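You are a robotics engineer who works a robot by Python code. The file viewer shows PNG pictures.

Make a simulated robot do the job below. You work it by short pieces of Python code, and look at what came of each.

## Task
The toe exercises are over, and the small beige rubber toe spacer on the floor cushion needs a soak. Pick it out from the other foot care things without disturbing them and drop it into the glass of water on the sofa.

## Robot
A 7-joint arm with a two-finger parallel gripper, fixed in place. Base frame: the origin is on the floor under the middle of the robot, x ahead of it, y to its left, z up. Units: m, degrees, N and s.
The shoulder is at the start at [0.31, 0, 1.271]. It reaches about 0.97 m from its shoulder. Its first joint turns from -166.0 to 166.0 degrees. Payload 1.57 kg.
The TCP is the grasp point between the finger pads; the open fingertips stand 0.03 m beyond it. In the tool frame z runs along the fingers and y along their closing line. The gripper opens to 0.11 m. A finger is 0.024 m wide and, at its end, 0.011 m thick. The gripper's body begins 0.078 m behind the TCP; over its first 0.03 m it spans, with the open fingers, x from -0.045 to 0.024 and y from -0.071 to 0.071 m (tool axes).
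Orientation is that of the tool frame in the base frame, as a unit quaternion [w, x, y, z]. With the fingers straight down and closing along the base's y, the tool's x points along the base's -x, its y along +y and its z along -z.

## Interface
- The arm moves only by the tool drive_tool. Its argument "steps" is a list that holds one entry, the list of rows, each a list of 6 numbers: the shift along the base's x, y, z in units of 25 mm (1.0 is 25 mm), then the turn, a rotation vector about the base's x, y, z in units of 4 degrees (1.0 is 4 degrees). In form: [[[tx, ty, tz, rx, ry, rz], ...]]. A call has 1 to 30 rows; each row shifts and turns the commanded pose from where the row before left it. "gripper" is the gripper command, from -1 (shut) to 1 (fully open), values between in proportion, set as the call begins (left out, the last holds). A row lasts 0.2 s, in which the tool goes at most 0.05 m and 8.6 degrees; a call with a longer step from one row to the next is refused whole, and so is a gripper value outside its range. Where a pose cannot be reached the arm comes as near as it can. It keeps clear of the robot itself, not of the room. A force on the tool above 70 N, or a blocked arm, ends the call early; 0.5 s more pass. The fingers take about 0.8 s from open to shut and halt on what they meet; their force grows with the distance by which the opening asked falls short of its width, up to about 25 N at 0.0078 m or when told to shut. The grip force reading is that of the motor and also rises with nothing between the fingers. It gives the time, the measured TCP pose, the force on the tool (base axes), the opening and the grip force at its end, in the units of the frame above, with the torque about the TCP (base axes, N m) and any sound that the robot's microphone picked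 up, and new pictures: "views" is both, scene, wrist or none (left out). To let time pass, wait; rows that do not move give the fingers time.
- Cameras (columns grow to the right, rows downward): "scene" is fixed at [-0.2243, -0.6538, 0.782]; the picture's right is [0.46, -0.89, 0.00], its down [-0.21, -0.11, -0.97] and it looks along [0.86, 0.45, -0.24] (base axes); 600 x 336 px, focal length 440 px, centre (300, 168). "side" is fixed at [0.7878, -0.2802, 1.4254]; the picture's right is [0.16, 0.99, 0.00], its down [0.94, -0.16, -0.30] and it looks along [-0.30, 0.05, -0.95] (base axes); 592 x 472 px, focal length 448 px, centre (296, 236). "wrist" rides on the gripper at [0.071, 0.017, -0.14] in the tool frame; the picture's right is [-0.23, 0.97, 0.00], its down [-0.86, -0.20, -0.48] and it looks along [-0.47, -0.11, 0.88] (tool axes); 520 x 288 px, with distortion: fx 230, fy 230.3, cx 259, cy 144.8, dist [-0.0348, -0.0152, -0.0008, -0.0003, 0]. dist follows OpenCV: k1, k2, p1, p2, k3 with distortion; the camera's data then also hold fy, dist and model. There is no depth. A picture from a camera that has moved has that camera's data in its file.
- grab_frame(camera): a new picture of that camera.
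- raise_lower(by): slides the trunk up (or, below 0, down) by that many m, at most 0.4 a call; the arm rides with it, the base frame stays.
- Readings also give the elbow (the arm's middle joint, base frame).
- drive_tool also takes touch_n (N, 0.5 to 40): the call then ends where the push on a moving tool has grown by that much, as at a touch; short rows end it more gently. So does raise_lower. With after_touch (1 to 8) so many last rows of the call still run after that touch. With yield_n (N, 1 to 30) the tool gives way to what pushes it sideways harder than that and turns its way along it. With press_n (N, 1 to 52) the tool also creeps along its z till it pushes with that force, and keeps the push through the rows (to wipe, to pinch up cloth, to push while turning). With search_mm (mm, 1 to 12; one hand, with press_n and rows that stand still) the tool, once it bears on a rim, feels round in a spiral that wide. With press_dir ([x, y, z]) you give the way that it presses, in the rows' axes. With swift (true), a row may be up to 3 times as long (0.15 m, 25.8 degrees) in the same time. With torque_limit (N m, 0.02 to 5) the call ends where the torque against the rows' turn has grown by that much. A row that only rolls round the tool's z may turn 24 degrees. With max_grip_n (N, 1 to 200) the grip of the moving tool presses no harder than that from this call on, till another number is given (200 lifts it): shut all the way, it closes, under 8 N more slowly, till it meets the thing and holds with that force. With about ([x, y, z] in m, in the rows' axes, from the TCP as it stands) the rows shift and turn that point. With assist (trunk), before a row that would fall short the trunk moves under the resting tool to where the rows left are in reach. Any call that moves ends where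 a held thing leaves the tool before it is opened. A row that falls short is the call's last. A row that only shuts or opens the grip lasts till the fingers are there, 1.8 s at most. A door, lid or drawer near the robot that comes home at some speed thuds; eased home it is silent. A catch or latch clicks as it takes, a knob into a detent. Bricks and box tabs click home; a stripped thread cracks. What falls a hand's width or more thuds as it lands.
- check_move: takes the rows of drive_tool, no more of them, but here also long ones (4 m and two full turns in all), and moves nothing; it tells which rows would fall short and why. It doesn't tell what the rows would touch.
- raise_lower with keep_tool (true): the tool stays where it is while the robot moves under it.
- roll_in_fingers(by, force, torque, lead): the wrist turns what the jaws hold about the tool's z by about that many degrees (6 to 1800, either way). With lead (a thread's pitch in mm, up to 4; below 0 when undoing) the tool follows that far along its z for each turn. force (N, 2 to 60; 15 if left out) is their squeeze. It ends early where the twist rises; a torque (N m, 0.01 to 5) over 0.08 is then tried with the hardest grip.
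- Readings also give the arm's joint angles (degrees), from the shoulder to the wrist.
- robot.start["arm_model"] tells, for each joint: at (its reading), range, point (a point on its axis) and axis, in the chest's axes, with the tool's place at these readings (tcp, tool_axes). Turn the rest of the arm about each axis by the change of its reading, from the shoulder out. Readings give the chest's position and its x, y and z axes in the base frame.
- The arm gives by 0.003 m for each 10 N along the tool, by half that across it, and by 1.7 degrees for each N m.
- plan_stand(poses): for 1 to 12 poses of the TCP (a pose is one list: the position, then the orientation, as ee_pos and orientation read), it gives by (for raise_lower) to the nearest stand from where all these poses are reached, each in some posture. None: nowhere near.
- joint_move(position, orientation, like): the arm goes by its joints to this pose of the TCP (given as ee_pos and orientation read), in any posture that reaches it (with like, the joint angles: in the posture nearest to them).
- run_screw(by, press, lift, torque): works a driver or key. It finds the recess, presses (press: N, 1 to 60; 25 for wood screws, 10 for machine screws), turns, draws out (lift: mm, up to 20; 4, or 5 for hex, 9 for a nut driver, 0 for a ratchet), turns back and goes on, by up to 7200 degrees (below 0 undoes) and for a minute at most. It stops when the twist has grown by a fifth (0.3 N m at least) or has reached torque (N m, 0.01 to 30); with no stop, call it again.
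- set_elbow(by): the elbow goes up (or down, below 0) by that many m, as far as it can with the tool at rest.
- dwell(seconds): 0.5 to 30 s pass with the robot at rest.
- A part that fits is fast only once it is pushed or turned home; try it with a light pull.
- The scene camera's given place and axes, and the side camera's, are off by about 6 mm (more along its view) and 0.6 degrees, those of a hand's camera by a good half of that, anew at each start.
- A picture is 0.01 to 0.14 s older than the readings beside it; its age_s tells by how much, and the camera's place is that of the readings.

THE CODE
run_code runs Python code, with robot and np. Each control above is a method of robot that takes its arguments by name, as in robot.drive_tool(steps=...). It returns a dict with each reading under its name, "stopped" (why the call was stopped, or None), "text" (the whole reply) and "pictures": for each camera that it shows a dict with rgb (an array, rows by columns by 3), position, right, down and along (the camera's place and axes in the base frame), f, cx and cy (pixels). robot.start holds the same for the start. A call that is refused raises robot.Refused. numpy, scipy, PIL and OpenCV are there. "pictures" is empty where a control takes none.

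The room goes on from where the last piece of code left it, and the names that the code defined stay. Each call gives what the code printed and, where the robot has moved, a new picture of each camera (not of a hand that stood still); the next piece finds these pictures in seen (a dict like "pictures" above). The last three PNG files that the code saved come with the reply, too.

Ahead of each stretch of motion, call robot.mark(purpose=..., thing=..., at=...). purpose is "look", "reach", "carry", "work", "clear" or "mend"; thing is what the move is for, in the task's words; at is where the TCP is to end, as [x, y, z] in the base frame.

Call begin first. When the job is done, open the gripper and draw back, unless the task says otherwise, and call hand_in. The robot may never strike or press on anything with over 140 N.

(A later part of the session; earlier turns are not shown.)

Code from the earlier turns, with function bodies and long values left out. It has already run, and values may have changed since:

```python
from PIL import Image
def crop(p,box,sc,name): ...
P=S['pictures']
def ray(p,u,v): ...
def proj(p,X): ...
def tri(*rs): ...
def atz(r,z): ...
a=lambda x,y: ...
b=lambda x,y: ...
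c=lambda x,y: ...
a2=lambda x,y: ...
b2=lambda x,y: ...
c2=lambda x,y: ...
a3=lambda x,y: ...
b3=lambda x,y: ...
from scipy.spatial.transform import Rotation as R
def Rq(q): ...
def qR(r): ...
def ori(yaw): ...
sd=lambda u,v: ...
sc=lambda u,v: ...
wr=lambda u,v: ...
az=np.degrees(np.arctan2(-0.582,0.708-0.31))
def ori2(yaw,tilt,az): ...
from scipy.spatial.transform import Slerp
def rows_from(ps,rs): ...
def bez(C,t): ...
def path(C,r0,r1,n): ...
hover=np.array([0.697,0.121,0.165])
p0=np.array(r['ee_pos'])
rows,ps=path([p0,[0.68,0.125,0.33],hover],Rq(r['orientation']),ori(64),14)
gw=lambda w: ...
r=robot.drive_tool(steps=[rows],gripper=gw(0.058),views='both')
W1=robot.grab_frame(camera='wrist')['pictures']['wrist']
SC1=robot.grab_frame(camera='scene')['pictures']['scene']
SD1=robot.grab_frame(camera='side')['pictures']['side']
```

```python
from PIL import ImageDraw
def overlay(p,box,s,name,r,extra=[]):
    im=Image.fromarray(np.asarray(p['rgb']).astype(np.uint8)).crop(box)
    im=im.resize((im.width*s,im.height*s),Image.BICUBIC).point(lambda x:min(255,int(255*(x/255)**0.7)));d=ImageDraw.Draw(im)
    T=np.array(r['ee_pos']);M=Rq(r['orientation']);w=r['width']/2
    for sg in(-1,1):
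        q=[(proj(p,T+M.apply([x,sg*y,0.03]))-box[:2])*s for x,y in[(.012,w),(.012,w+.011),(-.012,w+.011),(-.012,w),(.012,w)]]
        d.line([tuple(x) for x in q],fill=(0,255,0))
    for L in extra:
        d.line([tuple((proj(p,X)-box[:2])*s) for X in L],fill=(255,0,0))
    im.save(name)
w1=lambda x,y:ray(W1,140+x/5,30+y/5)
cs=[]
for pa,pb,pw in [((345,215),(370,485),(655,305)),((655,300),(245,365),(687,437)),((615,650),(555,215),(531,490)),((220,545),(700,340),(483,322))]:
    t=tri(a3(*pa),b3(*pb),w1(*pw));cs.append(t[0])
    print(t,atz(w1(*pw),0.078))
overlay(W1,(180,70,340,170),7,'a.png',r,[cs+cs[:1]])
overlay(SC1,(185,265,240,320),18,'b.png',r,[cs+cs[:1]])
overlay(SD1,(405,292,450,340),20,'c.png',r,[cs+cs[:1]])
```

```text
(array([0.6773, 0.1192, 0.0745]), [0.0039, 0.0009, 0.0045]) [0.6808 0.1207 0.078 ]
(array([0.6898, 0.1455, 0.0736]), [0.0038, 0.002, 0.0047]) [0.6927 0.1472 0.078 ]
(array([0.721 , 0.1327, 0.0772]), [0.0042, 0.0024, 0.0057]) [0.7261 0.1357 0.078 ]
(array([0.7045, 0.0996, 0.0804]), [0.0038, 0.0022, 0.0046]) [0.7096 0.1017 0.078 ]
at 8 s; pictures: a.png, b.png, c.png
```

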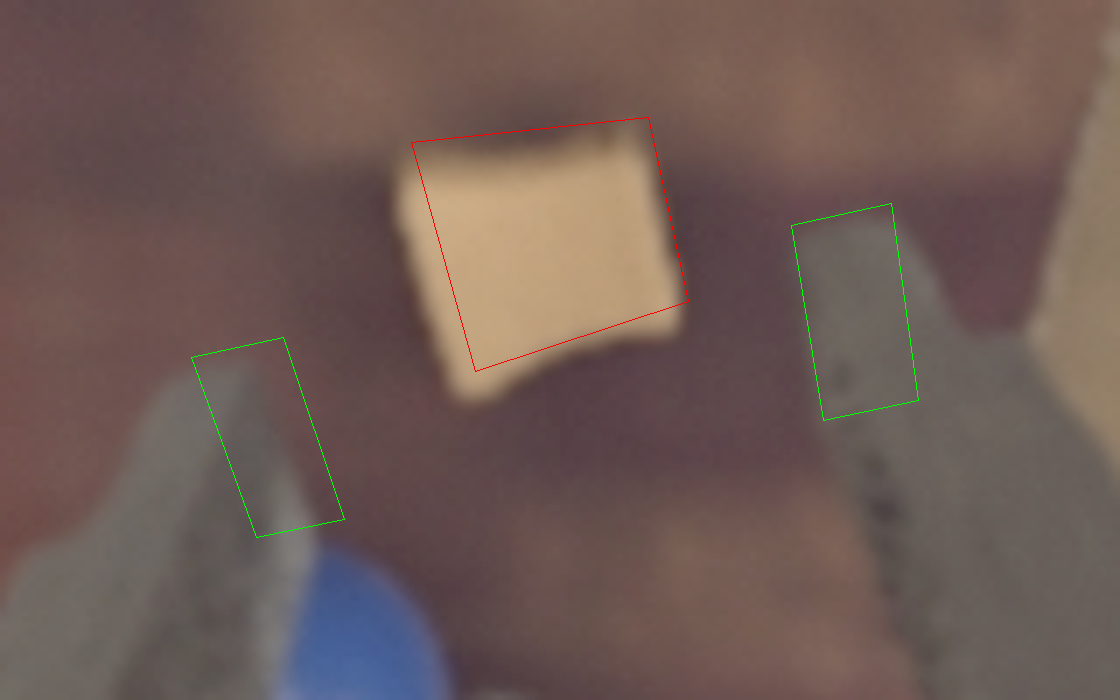

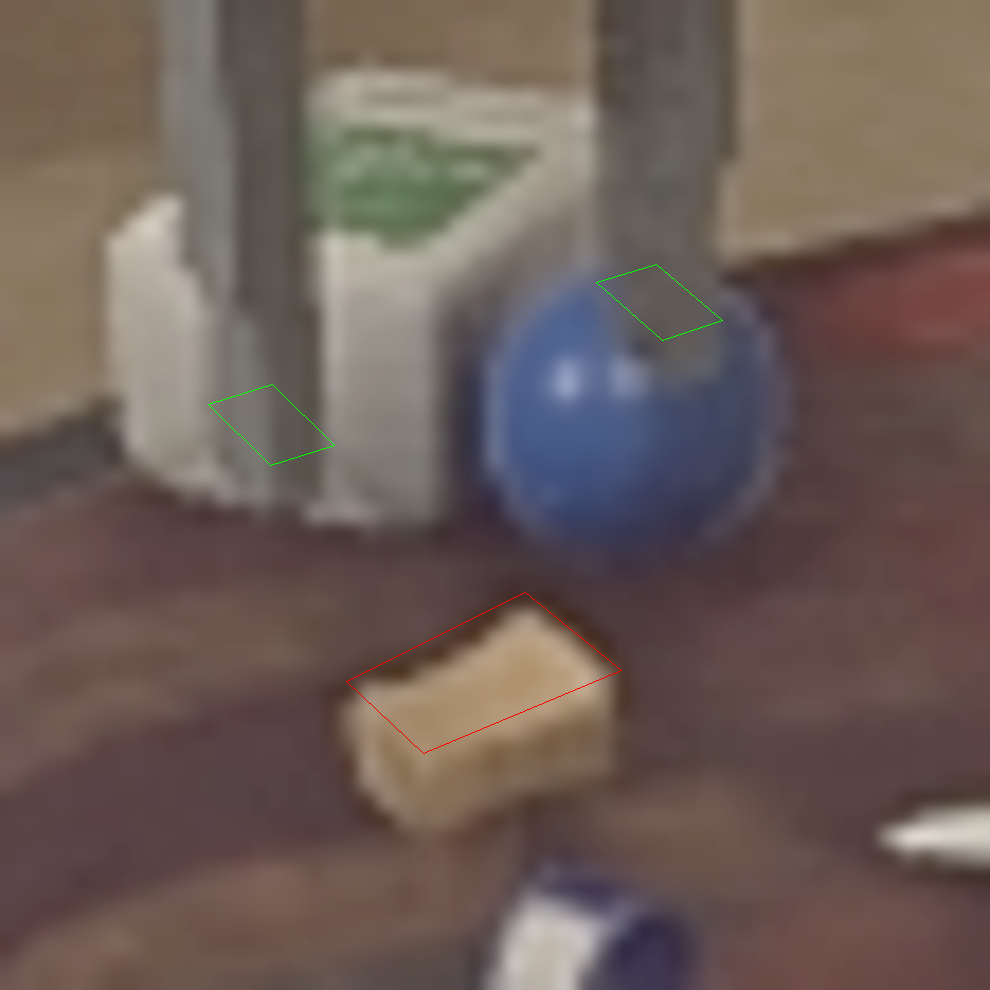

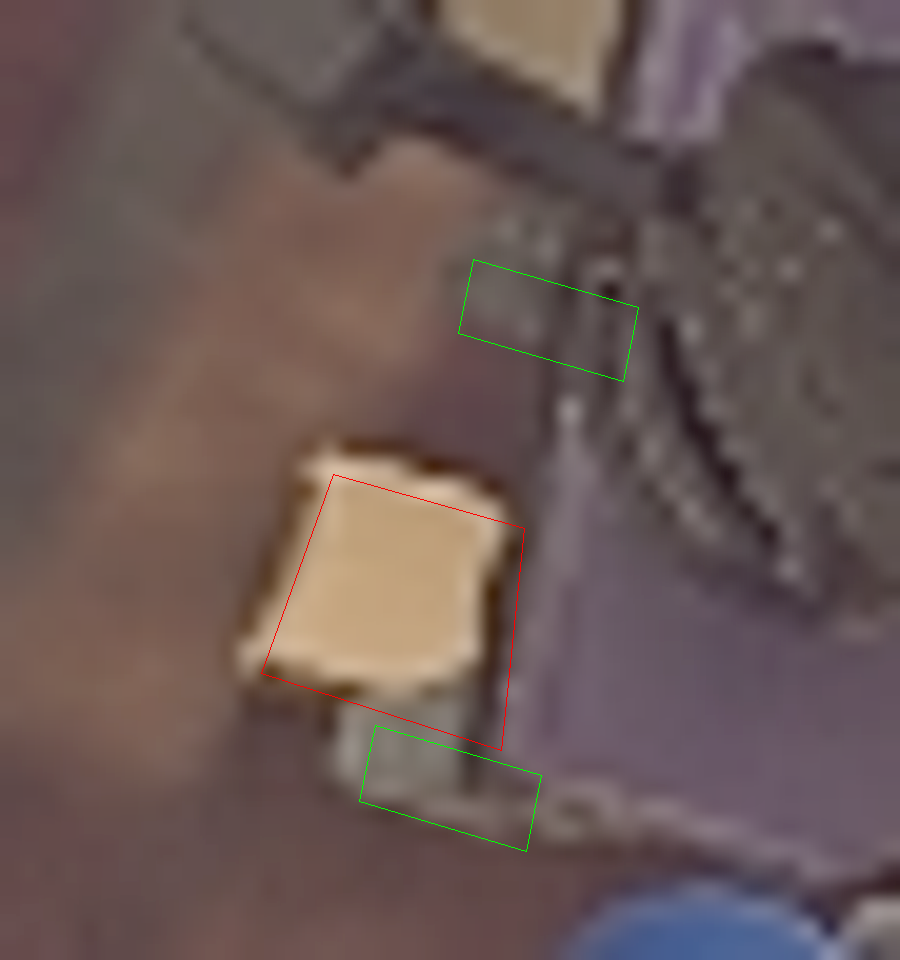

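```python
a4=lambda x,y:ray(P['side'],410+x/32+1.35,308+y/32+1.35)
b4=lambda x,y:ray(P['scene'],197+x/32,292+y/32-2.2)
w4=lambda x,y:ray(W1,140+x/5+2,30+y/5-2.7)
cs=[]
for pa,pb,pw in [((345,215),(370,485),(655,305)),((655,300),(245,365),(687,437)),((615,650),(555,215),(531,490)),((220,545),(700,340),(483,322))]:
    t=tri(a4(*pa),b4(*pb),w4(*pw));cs.append(t[0])
    print(t,tri(a4(*pa),b4(*pb))[0])
print(np.mean(cs,0))
for i in (0,3):
  for h in (0,0.012,0.015,0.018):
    print(i,h,(proj(P['scene'],cs[i]-[0,0,h])+[0,2.2]-[197,292])*32)
```

```text
(array([0.6781, 0.1191, 0.0799]), [0.0009, 0.0003, 0.0008]) [0.6786 0.1191 0.0798]
(array([0.6905, 0.1454, 0.0786]), [0.0007, 0.0009, 0.0014]) [0.6913 0.1453 0.0784]
(array([0.7217, 0.133 , 0.0814]), [0.0002, 0.0005, 0.0007]) [0.7219 0.1327 0.0815]
(array([0.7052, 0.0999, 0.0853]), [0.0023, 0.0021, 0.0008]) [0.7057 0.1002 0.0852]
[0.6989 0.1244 0.0813]
0 0 [372.434  487.8886]
0 0.012 [378.956  604.6815]
0 0.015 [380.5819 633.7983]
0 0.018 [382.206  662.8827]
3 0 [721.0462 347.3465]
3 0.012 [726.7316 463.2541]
3 0.015 [728.1491 492.151 ]
3 0.018 [729.565  521.0161]
at 8 s; pictures: none, as the robot has not moved
```

```python
Rg=ori2(64,6,-35)
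zt=Rg.apply([0,0,1]);top=np.array([0.699,0.1244,0.0813])
grasp=top+zt*(0.0125-0.03);print(grasp)
robot.mark(purpose='reach',thing='beige rubber toe spacer',at=[float(x) for x in grasp])
rows,ps=path([r['ee_pos'],grasp-zt*0.03,grasp],Rq(r['orientation']),Rg,8)
print(robot.check_move(steps=[rows])['text'])
r=robot.drive_tool(steps=[rows],touch_n=3,views='both');print(r['stopped'],r['text'])
def look():
    return [robot.grab_frame(camera=c)['pictures'][c] for c in('wrist','scene','side')]
W2,SC2,SD2=look()
crop(W2,(160,60,370,220),5,'a.png')
crop(SC2,(180,265,250,330),14,'b.png')
```

```text
[0.6975 0.1254 0.0987]
every row is in reach
None clock: 12.2
ee_pos: [0.6985, 0.1253, 0.0979]
orientation: [0.025, -0.529, 0.847, -0.05]
ft_force: [0.9, -0.3, -0.1]
wrist_torque: [-0.03, 0.0, 0.0]
width: 0.0579
grasp_force: 0.1
joint angles: [-55.2, 10.5, 45.0, 59.7, -13.2, -63.1, -48.0]
elbow: [0.3867, 0.0635, 0.4991]
joints allow a turn about the tool's z of: [270.0, -130.0]
trunk travel left (down, up): [-0.046, 0.564]
chest position: [0.3102, 0.0016, 0.8759]
chest axes: [[1.0, 0.0, -0.0005], [0.0, 1.0, -0.0004], [0.0005, 0.0004, 1.0]]
at 12 s; pictures: scene, wrist, side, a.png, b.png
```

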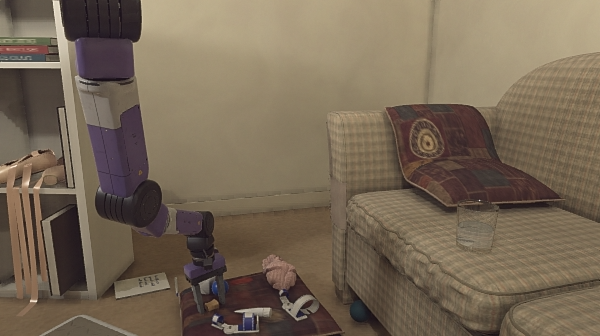

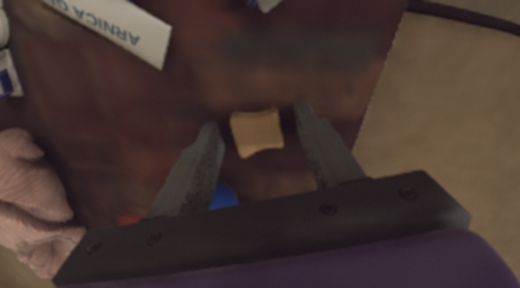

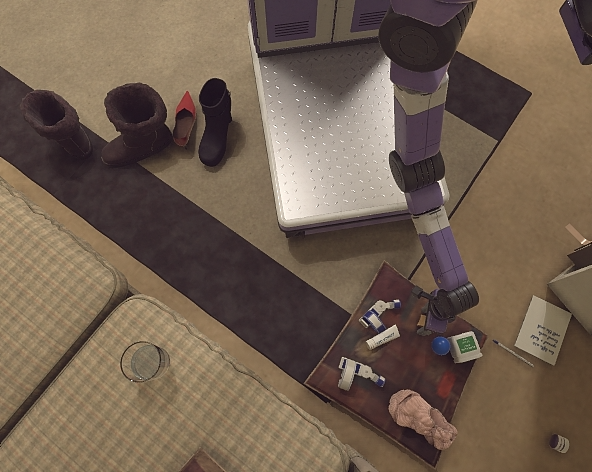

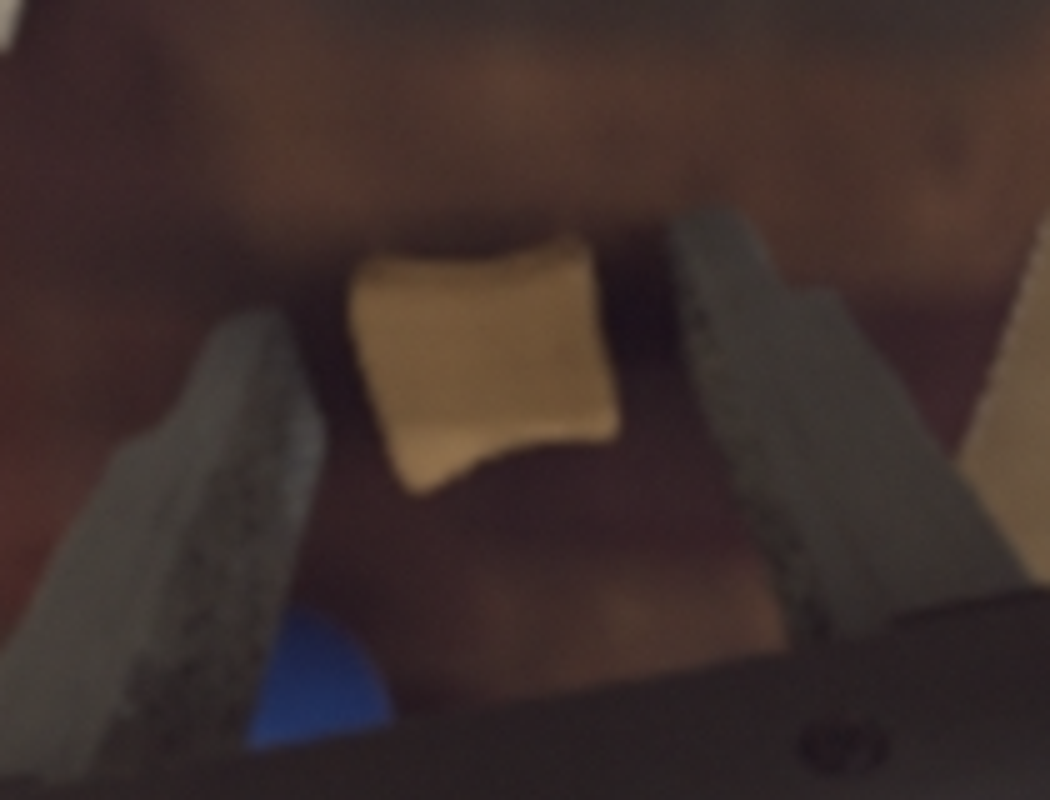

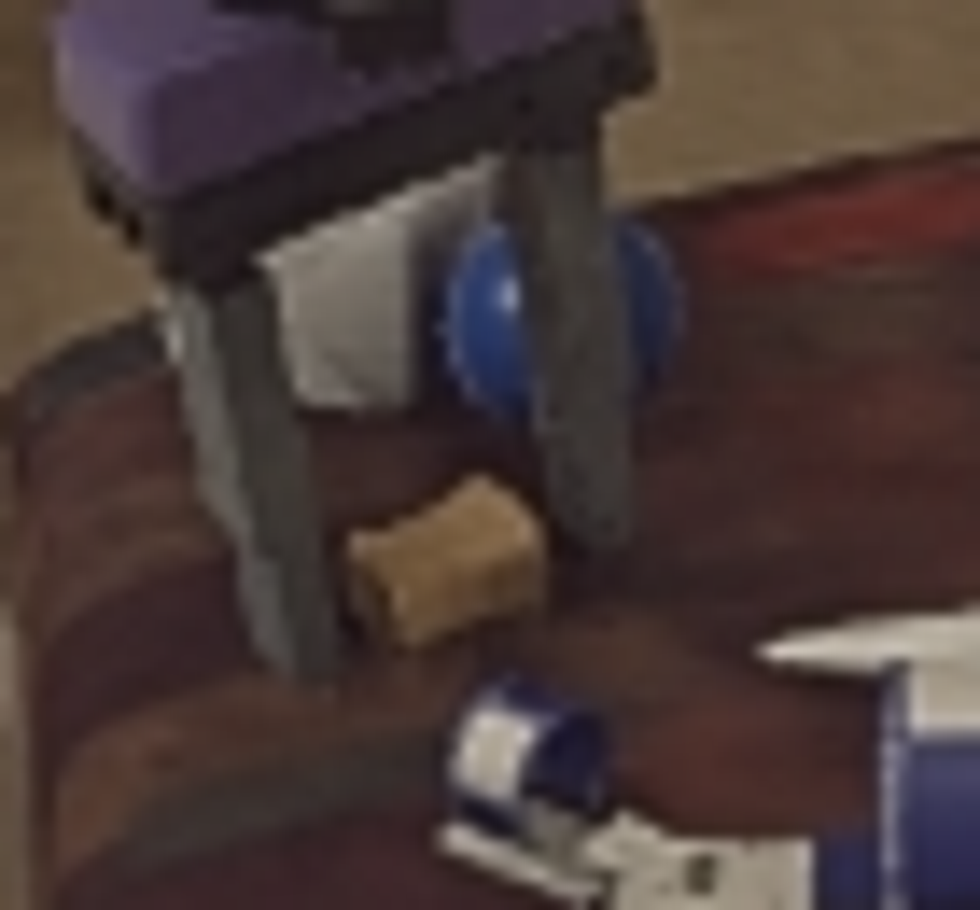

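```python
r=robot.drive_tool(steps=[[[0]*6]],gripper=-1,max_grip_n=10,views='both');print(r['stopped'],r['text'])
W3,SC3,SD3=look()
crop(W3,(160,60,370,220),5,'a.png')
# sofa front edge
for uv in [(135,297),(200,338),(270,395),(350,460),(125,280),(60,225),(0,180)]: print(atz(sd(*uv),0.39))
print('pillow',tri(sd(200,452),sc(447,208)))
```

```text
None clock: 13.9
ee_pos: [0.698, 0.1242, 0.0987]
orientation: [0.022, -0.529, 0.847, -0.05]
ft_force: [0.2, -0.1, -0.2]
mean force: [0.06, -0.11, 0.08]
wrist_torque: [0.01, 0.0, -0.02]
width: 0.0317
grasp_force: 9.0
joint angles: [-54.9, 10.7, 44.9, 59.6, -13.3, -63.2, -48.1]
elbow: [0.3881, 0.0635, 0.4987]
joints allow a turn about the tool's z of: [270.0, -130.0]
trunk travel left (down, up): [-0.046, 0.564]
chest position: [0.3102, 0.0016, 0.8759]
chest axes: [[1.0, 0.0, -0.0005], [0.0, 1.0, -0.0004], [0.0005, 0.0004, 1.0]]
[ 0.5522 -0.6198  0.39  ]
[ 0.6697 -0.4803  0.39  ]
[ 0.8157 -0.3422  0.39  ]
[ 0.97   -0.1959  0.39  ]
[ 0.5081 -0.6406  0.39  ]
[ 0.3451 -0.79    0.39  ]
[ 0.1992 -0.9381  0.39  ]
pillow (array([ 0.9003, -0.4963,  0.4112]), [0.003, 0.003])
at 14 s; pictures: scene, wrist, side, a.png
```

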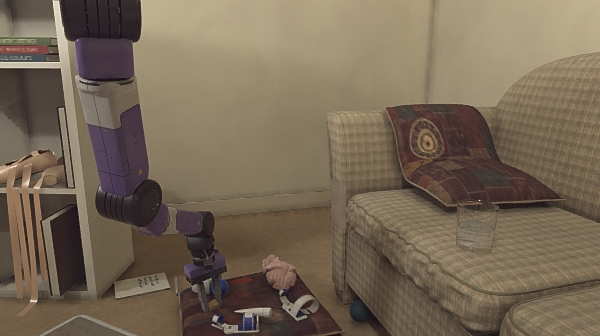

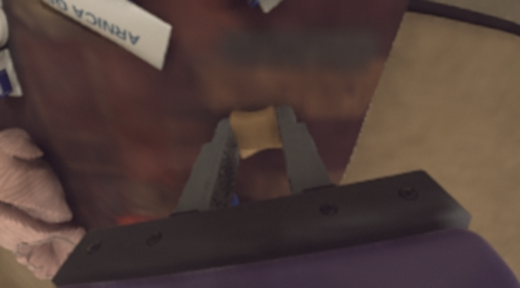

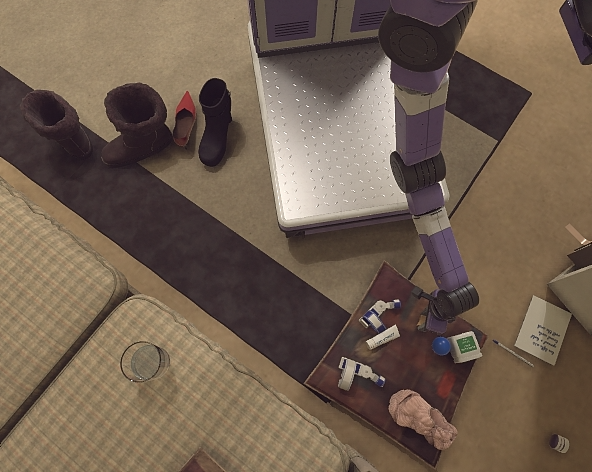

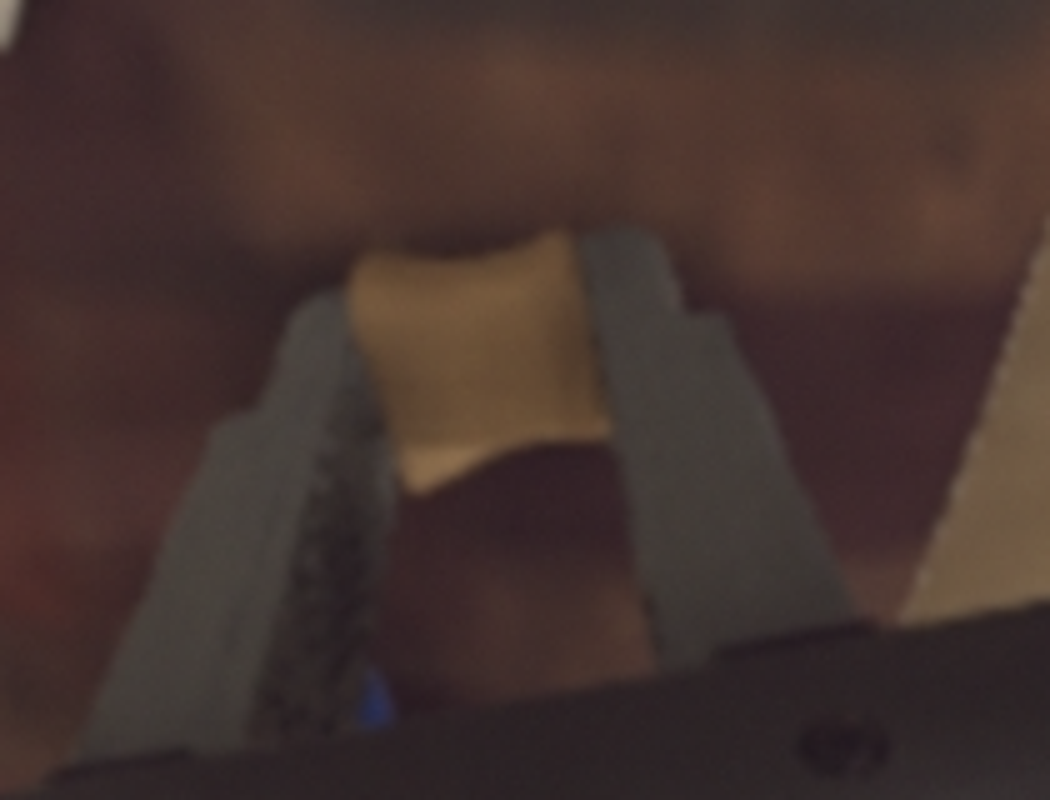

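```python
G,res=tri(ray(P['side'],105+428/12+1.35,325+442/12+1.35),ray(P['scene'],440+457/12,185+250/12-2.2));print(G,res)
Rd=ori2(-20,13,az);zd=Rd.apply([0,0,1])
over=G+[0,0,0.045]-zd*0.03;print(over)
rows,ps=path([r['ee_pos'],[0.69,0.13,0.38],[0.80,-0.25,0.58],over],Rq(r['orientation']),Rd,30)
print(np.array(ps));print(np.linalg.norm(np.array(rows)[:,:3],axis=1).max(),np.linalg.norm(np.array(rows)[:,3:],axis=1).max())
print(robot.check_move(steps=[rows])['text'])
```

```text
[ 0.7116 -0.5805  0.4918] [0.0003, 0.0003]
[ 0.7077 -0.5749  0.5661]
[[ 0.698   0.1242  0.0987]
 [ 0.6979  0.1242  0.1013]
 [ 0.6978  0.1242  0.1089]
 [ 0.6976  0.1238  0.1215]
 [ 0.6976  0.1224  0.1389]
 [ 0.6981  0.1191  0.1609]
 [ 0.6991  0.1132  0.1867]
 [ 0.701   0.1036  0.2159]
 [ 0.7038  0.0897  0.2473]
 [ 0.7075  0.0711  0.2802]
 [ 0.7121  0.0477  0.3134]
 [ 0.7172  0.0195  0.3461]
 [ 0.7226 -0.013   0.3776]
 [ 0.7279 -0.0492  0.4074]
 [ 0.733  -0.0884  0.4349]
 [ 0.7374 -0.13    0.4599]
 [ 0.741  -0.1732  0.4822]
 [ 0.7434 -0.2172  0.5017]
 [ 0.7447 -0.2613  0.5183]
 [ 0.7446 -0.3047  0.5321]
 [ 0.7432 -0.3468  0.5432]
 [ 0.7406 -0.3867  0.5517]
 [ 0.737  -0.424   0.558 ]
 [ 0.7325 -0.4579  0.5622]
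 [ 0.7276 -0.4882  0.5649]
 [ 0.7226 -0.5142  0.5662]
 [ 0.7178 -0.5359  0.5667]
 [ 0.7137 -0.5529  0.5667]
 [ 0.7105 -0.5651  0.5664]
 [ 0.7084 -0.5724  0.5662]
 [ 0.7077 -0.5749  0.5661]]
1.9497308889138427 1.097421586407706
every row is in reach
at 14 s; pictures: scene, wrist, side
```

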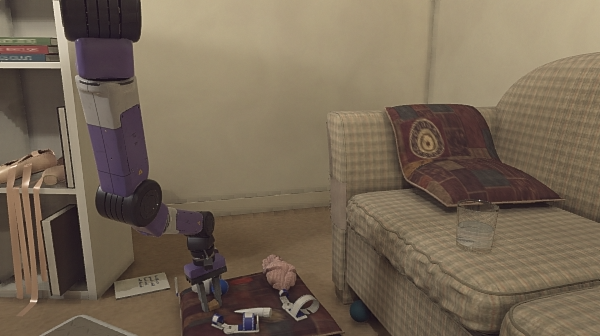

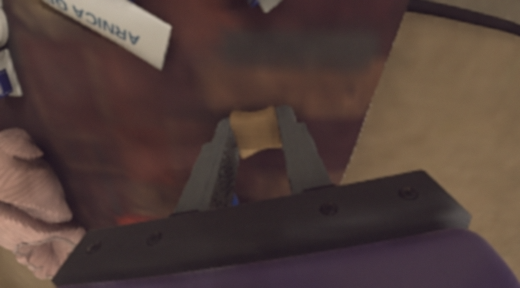

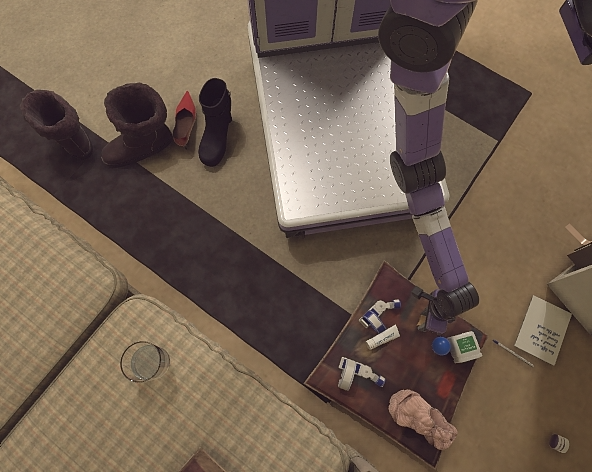

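```python
robot.mark(purpose='carry',thing='toe spacer to the glass of water',at=[float(x) for x in over])
r=robot.drive_tool(steps=[rows],views='both');print(r['stopped'],r['text'])
W4,SC4,SD4=look()
circ=lambda C,rad:[np.array(C)+rad*np.array([np.cos(t),np.sin(t),0]) for t in np.linspace(0,2*np.pi,49)]
overlay(W4,(160,40,370,220),5,'a.png',r,[circ(G,0.039)])
overlay(SC4,(430,150,530,260),9,'b.png',r,[circ(G,0.039)])
overlay(SD4,(80,310,200,420),8,'c.png',r,[circ(G,0.039)])
```

```text
None clock: 21.1
ee_pos: [0.7082, -0.573, 0.5649]
orientation: [0.077, 0.169, 0.979, -0.081]
ft_force: [-0.6, 0.4, 0.1]
wrist_torque: [0.0, 0.01, -0.01]
width: 0.0319
grasp_force: 8.5
joint angles: [27.1, 69.6, 66.9, 65.0, -55.1, -89.4, -65.0]
elbow: [0.6186, -0.1969, 0.7507]
joints allow a turn about the tool's z of: [240.0, -160.0]
trunk travel left (down, up): [-0.046, 0.564]
chest position: [0.3112, -0.0011, 0.8769]
chest axes: [[1.0, 0.0, -0.0006], [0.0, 1.0, 0.0007], [0.0006, -0.0007, 1.0]]
at 21 s; pictures: scene, wrist, side, a.png, b.png, c.png
```

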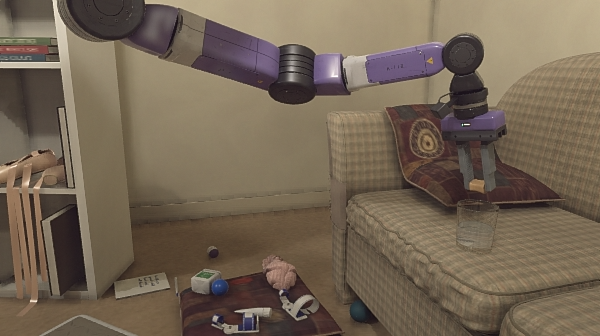

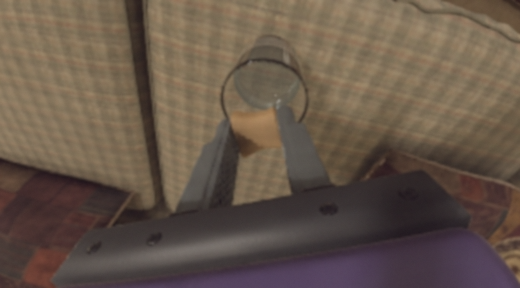

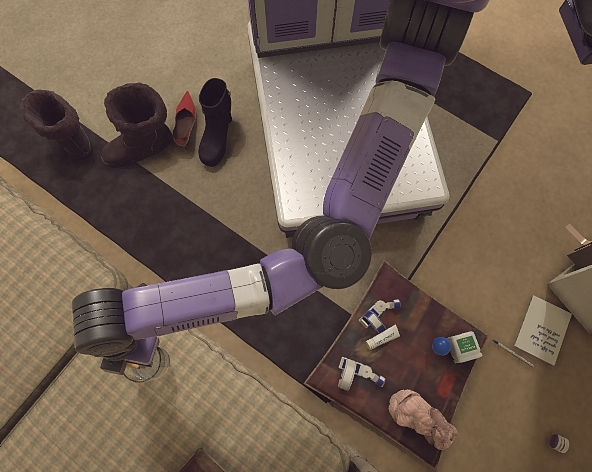

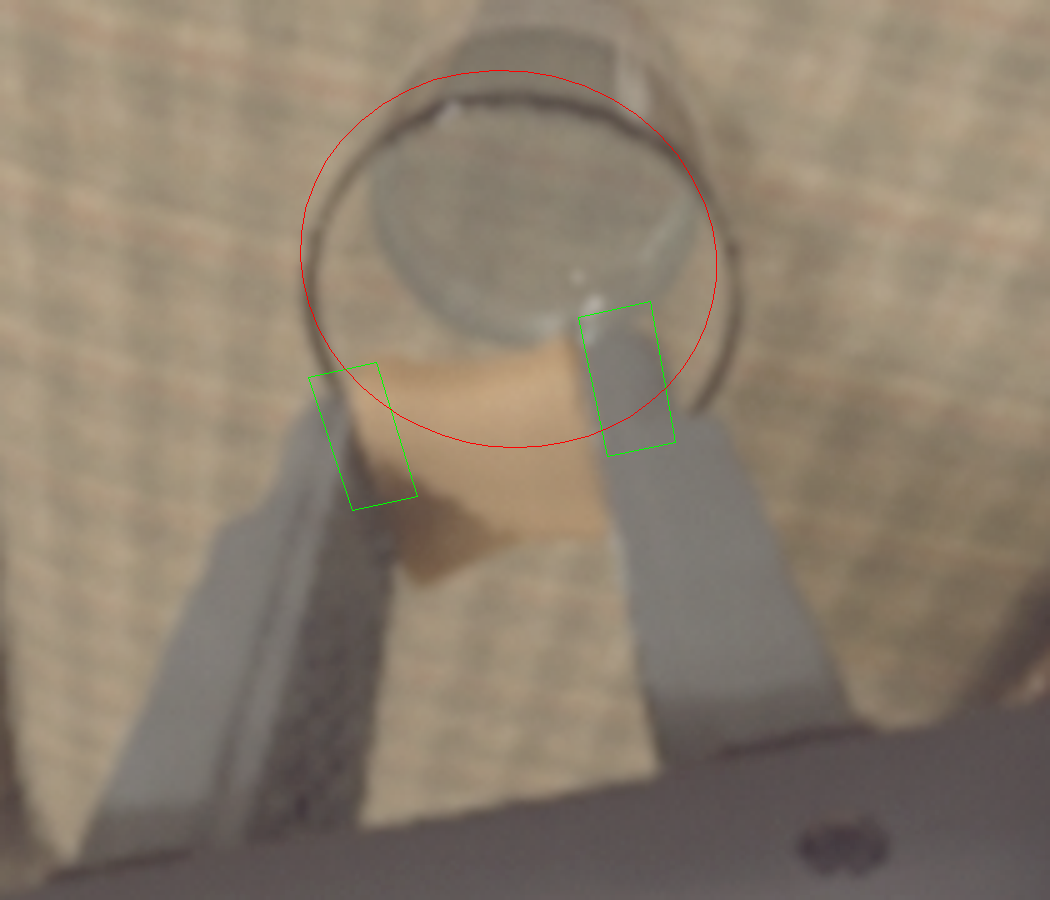

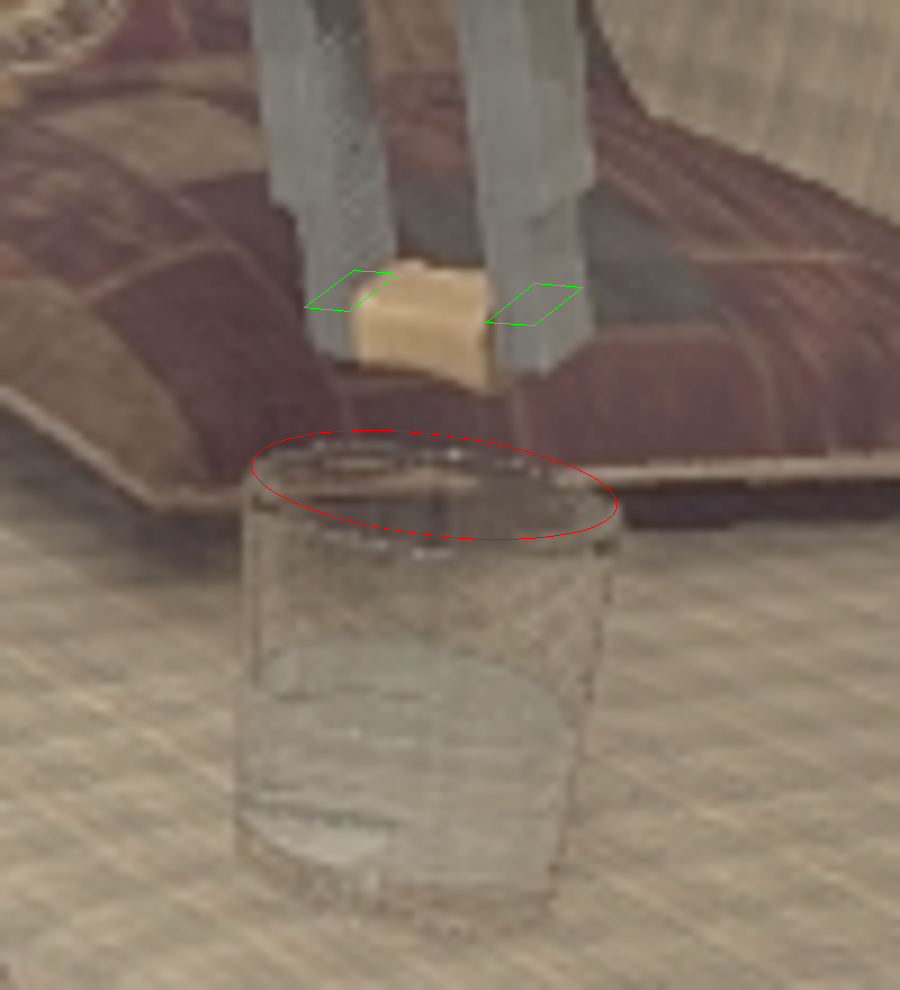

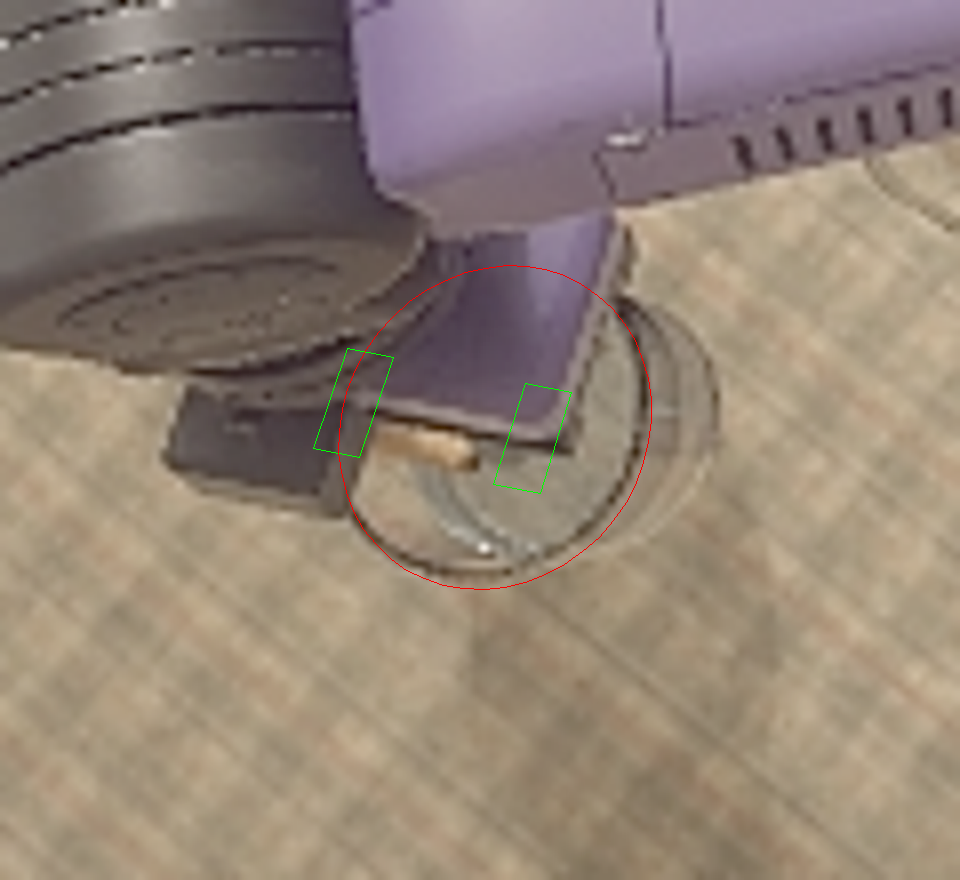

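```python
from scipy.optimize import least_squares
pts=[(330,375),(311,290),(320,220),(370,148),(430,113),(510,98),(590,110),(660,148),(712,208),(738,290),(727,360),(700,405)]
rr=[ray(W4,160+x/5+2.5,40+y/5-3.5) for x,y in pts]
def f(v):
    e=[np.linalg.norm(atz(q,v[2])[:2]-v[:2])-v[3] for q in rr]
    e+=list((proj(SC4,v[:3])+[1,5.3]-[440+457/12,185+250/12])*0.002*2)
    return e
s=least_squares(f,[*G,0.039]);print(s.x,np.abs(s.fun).max())
G2=s.x[:3]
print(proj(SD4,G2),105+428/12,325+442/12)
M=Rq(r['orientation']);print('spacer',np.array(r['ee_pos'])+M.apply([0,0,0.025]))
```

```text
[ 0.7153 -0.5771  0.4966  0.0399] 0.001642195929496438
[142.9146 364.7614] 140.66666666666666 361.8333333333333
spacer [ 0.7113 -0.5776  0.5405]
at 21 s; pictures: none, as the robot has not moved
```

```python
drop=np.array([0.7152,-0.5785,0.505])-zd*0.03
robot.mark(purpose='carry',thing='toe spacer into the glass of water',at=[float(x) for x in drop])
rows,ps=path([r['ee_pos'],drop],Rq(r['orientation']),Rq(r['orientation']),6)
r=robot.drive_tool(steps=[rows],touch_n=3,views='both');print(r['stopped'],r['text'])
W5,SC5,SD5=look()
crop(SC5,(430,150,530,260),9,'a.png')
if r['stopped'] is None and np.linalg.norm(np.array(r['ee_pos'])-drop)<0.005:
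    robot.mark(purpose='clear',thing='toe spacer',at=[float(x) for x in drop])
    r=robot.drive_tool(steps=[[[0]*6]*3],gripper=gw(0.044),views='both');print(r['stopped'],r['text'])
    W6,SC6,SD6=look()
    crop(SC6,(430,150,530,260),9,'b.png');crop(W6,(160,20,370,200),5,'c.png')
```

```text
None clock: 22.8
ee_pos: [0.7114, -0.5739, 0.5346]
orientation: [0.077, 0.169, 0.979, -0.081]
ft_force: [-0.3, 0.1, -0.4]
wrist_torque: [-0.03, 0.02, -0.02]
width: 0.0319
grasp_force: 8.2
joint angles: [27.6, 67.4, 67.4, 62.7, -53.5, -86.6, -63.6]
elbow: [0.6131, -0.1944, 0.738]
joints allow a turn about the tool's z of: [240.0, -150.0]
trunk travel left (down, up): [-0.046, 0.564]
chest position: [0.3112, -0.0011, 0.8769]
chest axes: [[1.0, 0.0, -0.0006], [0.0, 1.0, 0.0007], [0.0006, -0.0007, 1.0]]
None clock: 23.8
ee_pos: [0.7117, -0.5742, 0.5349]
orientation: [0.077, 0.169, 0.979, -0.081]
ft_force: [-1.0, 0.6, 0.2]
mean force: [0.41, -0.31, 0.03]
wrist_torque: [0.0, 0.0, -0.08]
width: 0.0436
grasp_force: 0.1
joint angles: [27.7, 67.5, 67.3, 62.5, -53.5, -86.6, -63.5]
elbow: [0.6111, -0.198, 0.7396]
joints allow a turn about the tool's z of: [240.0, -150.0]
trunk travel left (down, up): [-0.046, 0.564]
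chest position: [0.3112, -0.0011, 0.8769]
chest axes: [[1.0, 0.0, -0.0006], [0.0, 1.0, 0.0007], [0.0006, -0.0007, 1.0]]
at 24 s; pictures: scene, wrist, side, a.png, b.png, c.png
```

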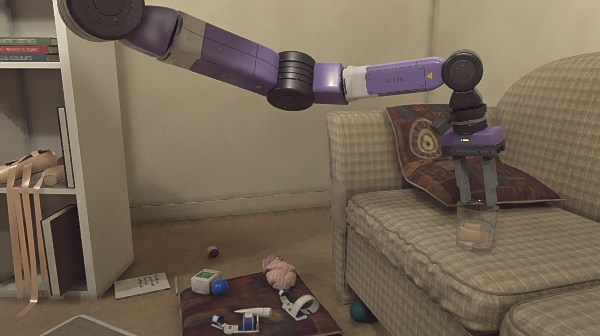

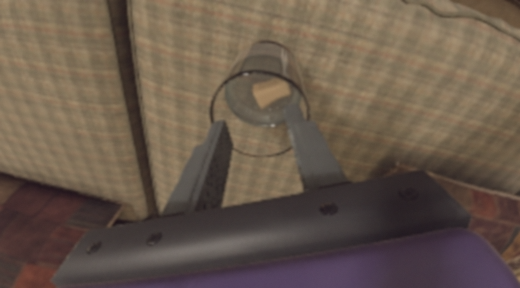

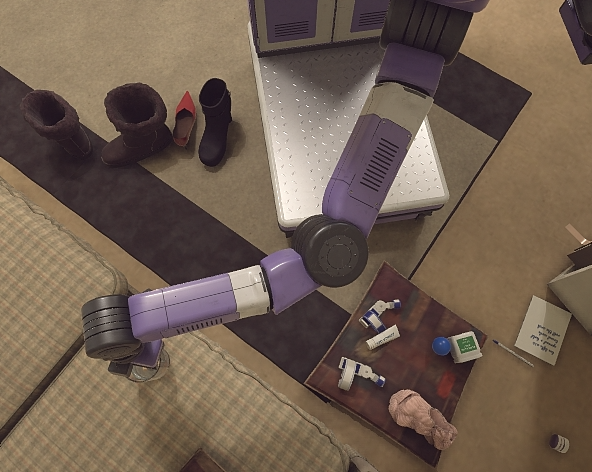

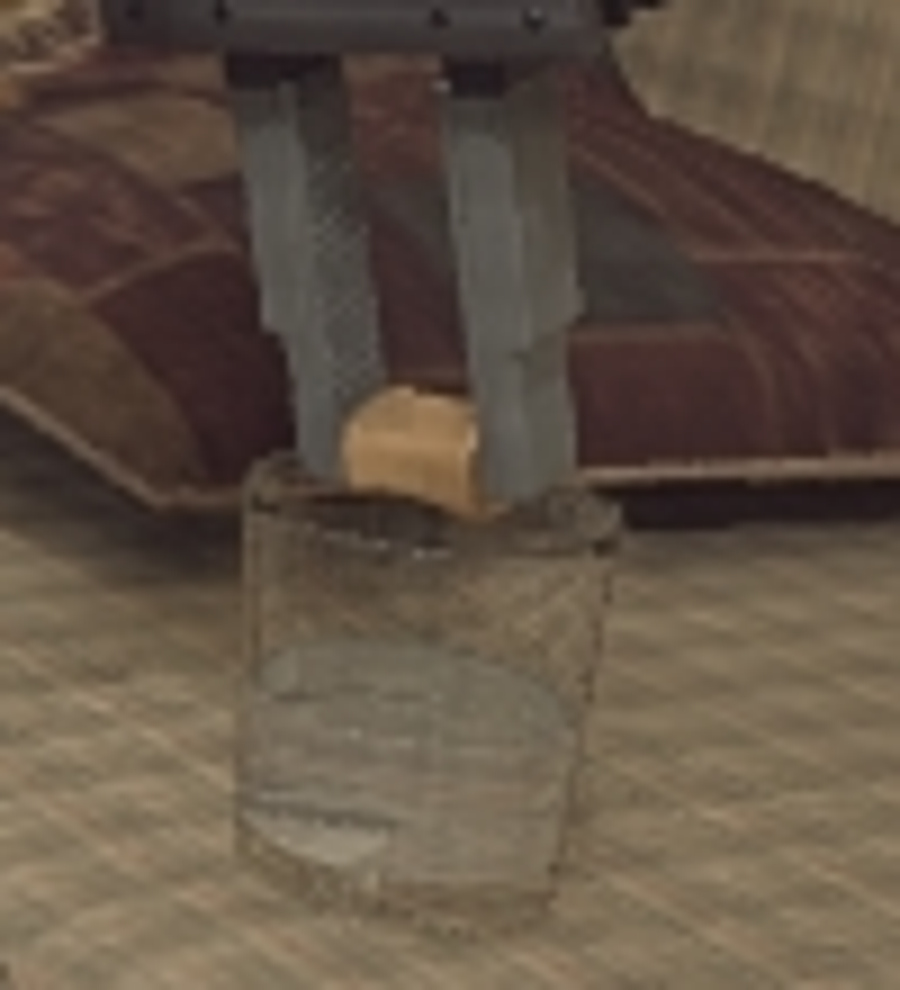

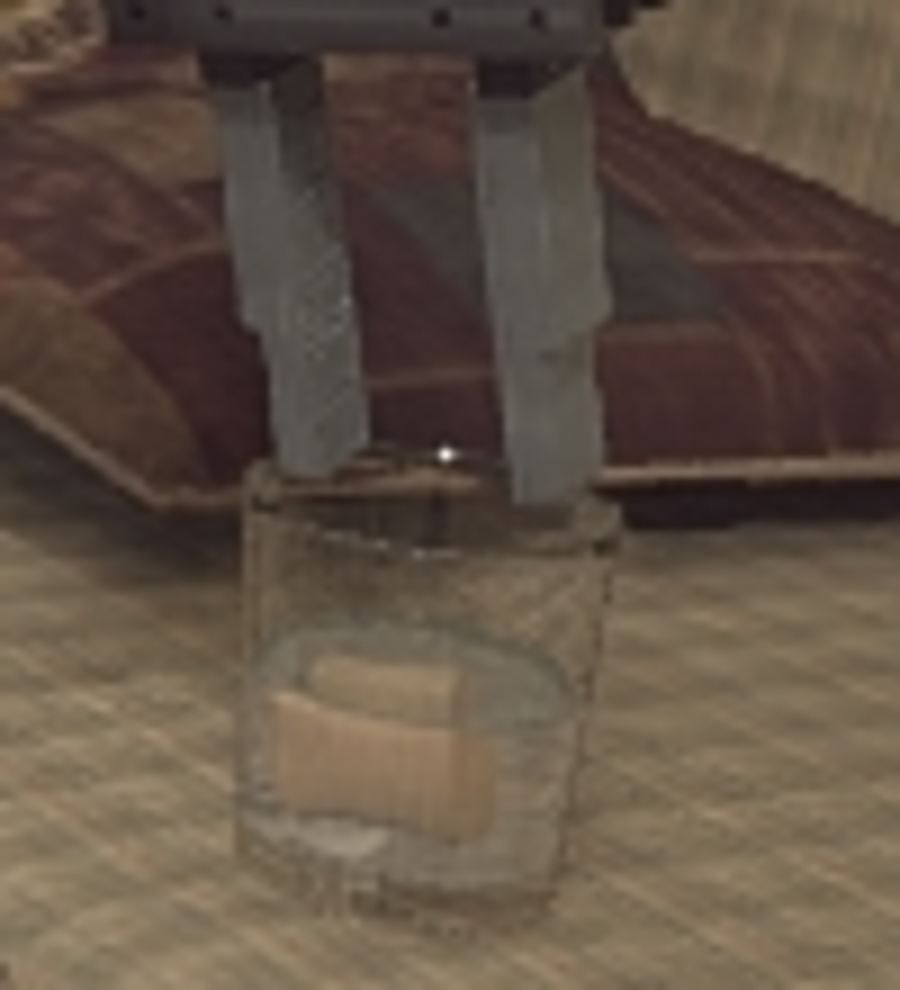

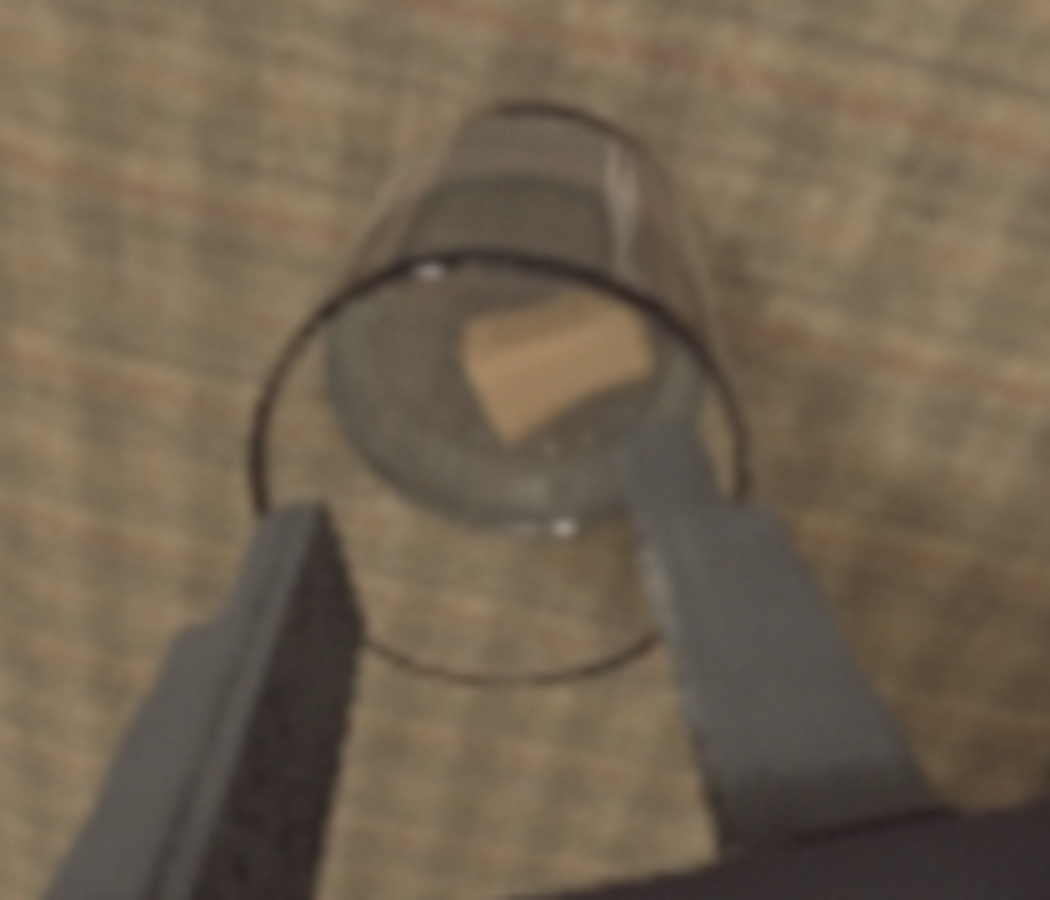

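```python
p=np.array(r['ee_pos']);end=p+[-0.05,0.08,0.13]
robot.mark(purpose='clear',thing='glass of water',at=[float(x) for x in end])
rows,ps=path([p,p-zd*0.09,end],Rq(r['orientation']),Rq(r['orientation']),8)
chk=robot.check_move(steps=[rows])['text'];print(chk)
if 'every row' in chk:
    r=robot.drive_tool(steps=[rows[:3]]);print(r['stopped'],r['ee_pos'])
    r=robot.drive_tool(steps=[rows[3:]],gripper=1,views='both');print(r['stopped'],r['text'])
    W7,SC7,SD7=look()
    crop(SC7,(430,170,530,270),9,'a.png');crop(SD7,(95,315,195,410),9,'b.png');crop(SD7,(340,280,500,420),7,'c.png')
```

```text
every row is in reach
None [0.7028, -0.5588, 0.5832]
None clock: 26.3
ee_pos: [0.6623, -0.4916, 0.6653]
orientation: [0.08, 0.17, 0.979, -0.082]
ft_force: [0.8, 0.4, 0.2]
wrist_torque: [0.03, 0.01, 0.0]
width: 0.1097
grasp_force: 0.0
joint angles: [14.2, 75.7, 70.0, 93.2, -66.1, -101.0, -79.9]
elbow: [0.6622, -0.1259, 0.7848]
joints allow a turn about the tool's z of: [250.0, -100.0]
trunk travel left (down, up): [-0.046, 0.564]
chest position: [0.3109, -0.0015, 0.8768]
chest axes: [[1.0, 0.0, -0.0006], [0.0, 1.0, 0.0005], [0.0006, -0.0005, 1.0]]
at 26 s; pictures: scene, wrist, side, a.png, b.png, c.png
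```

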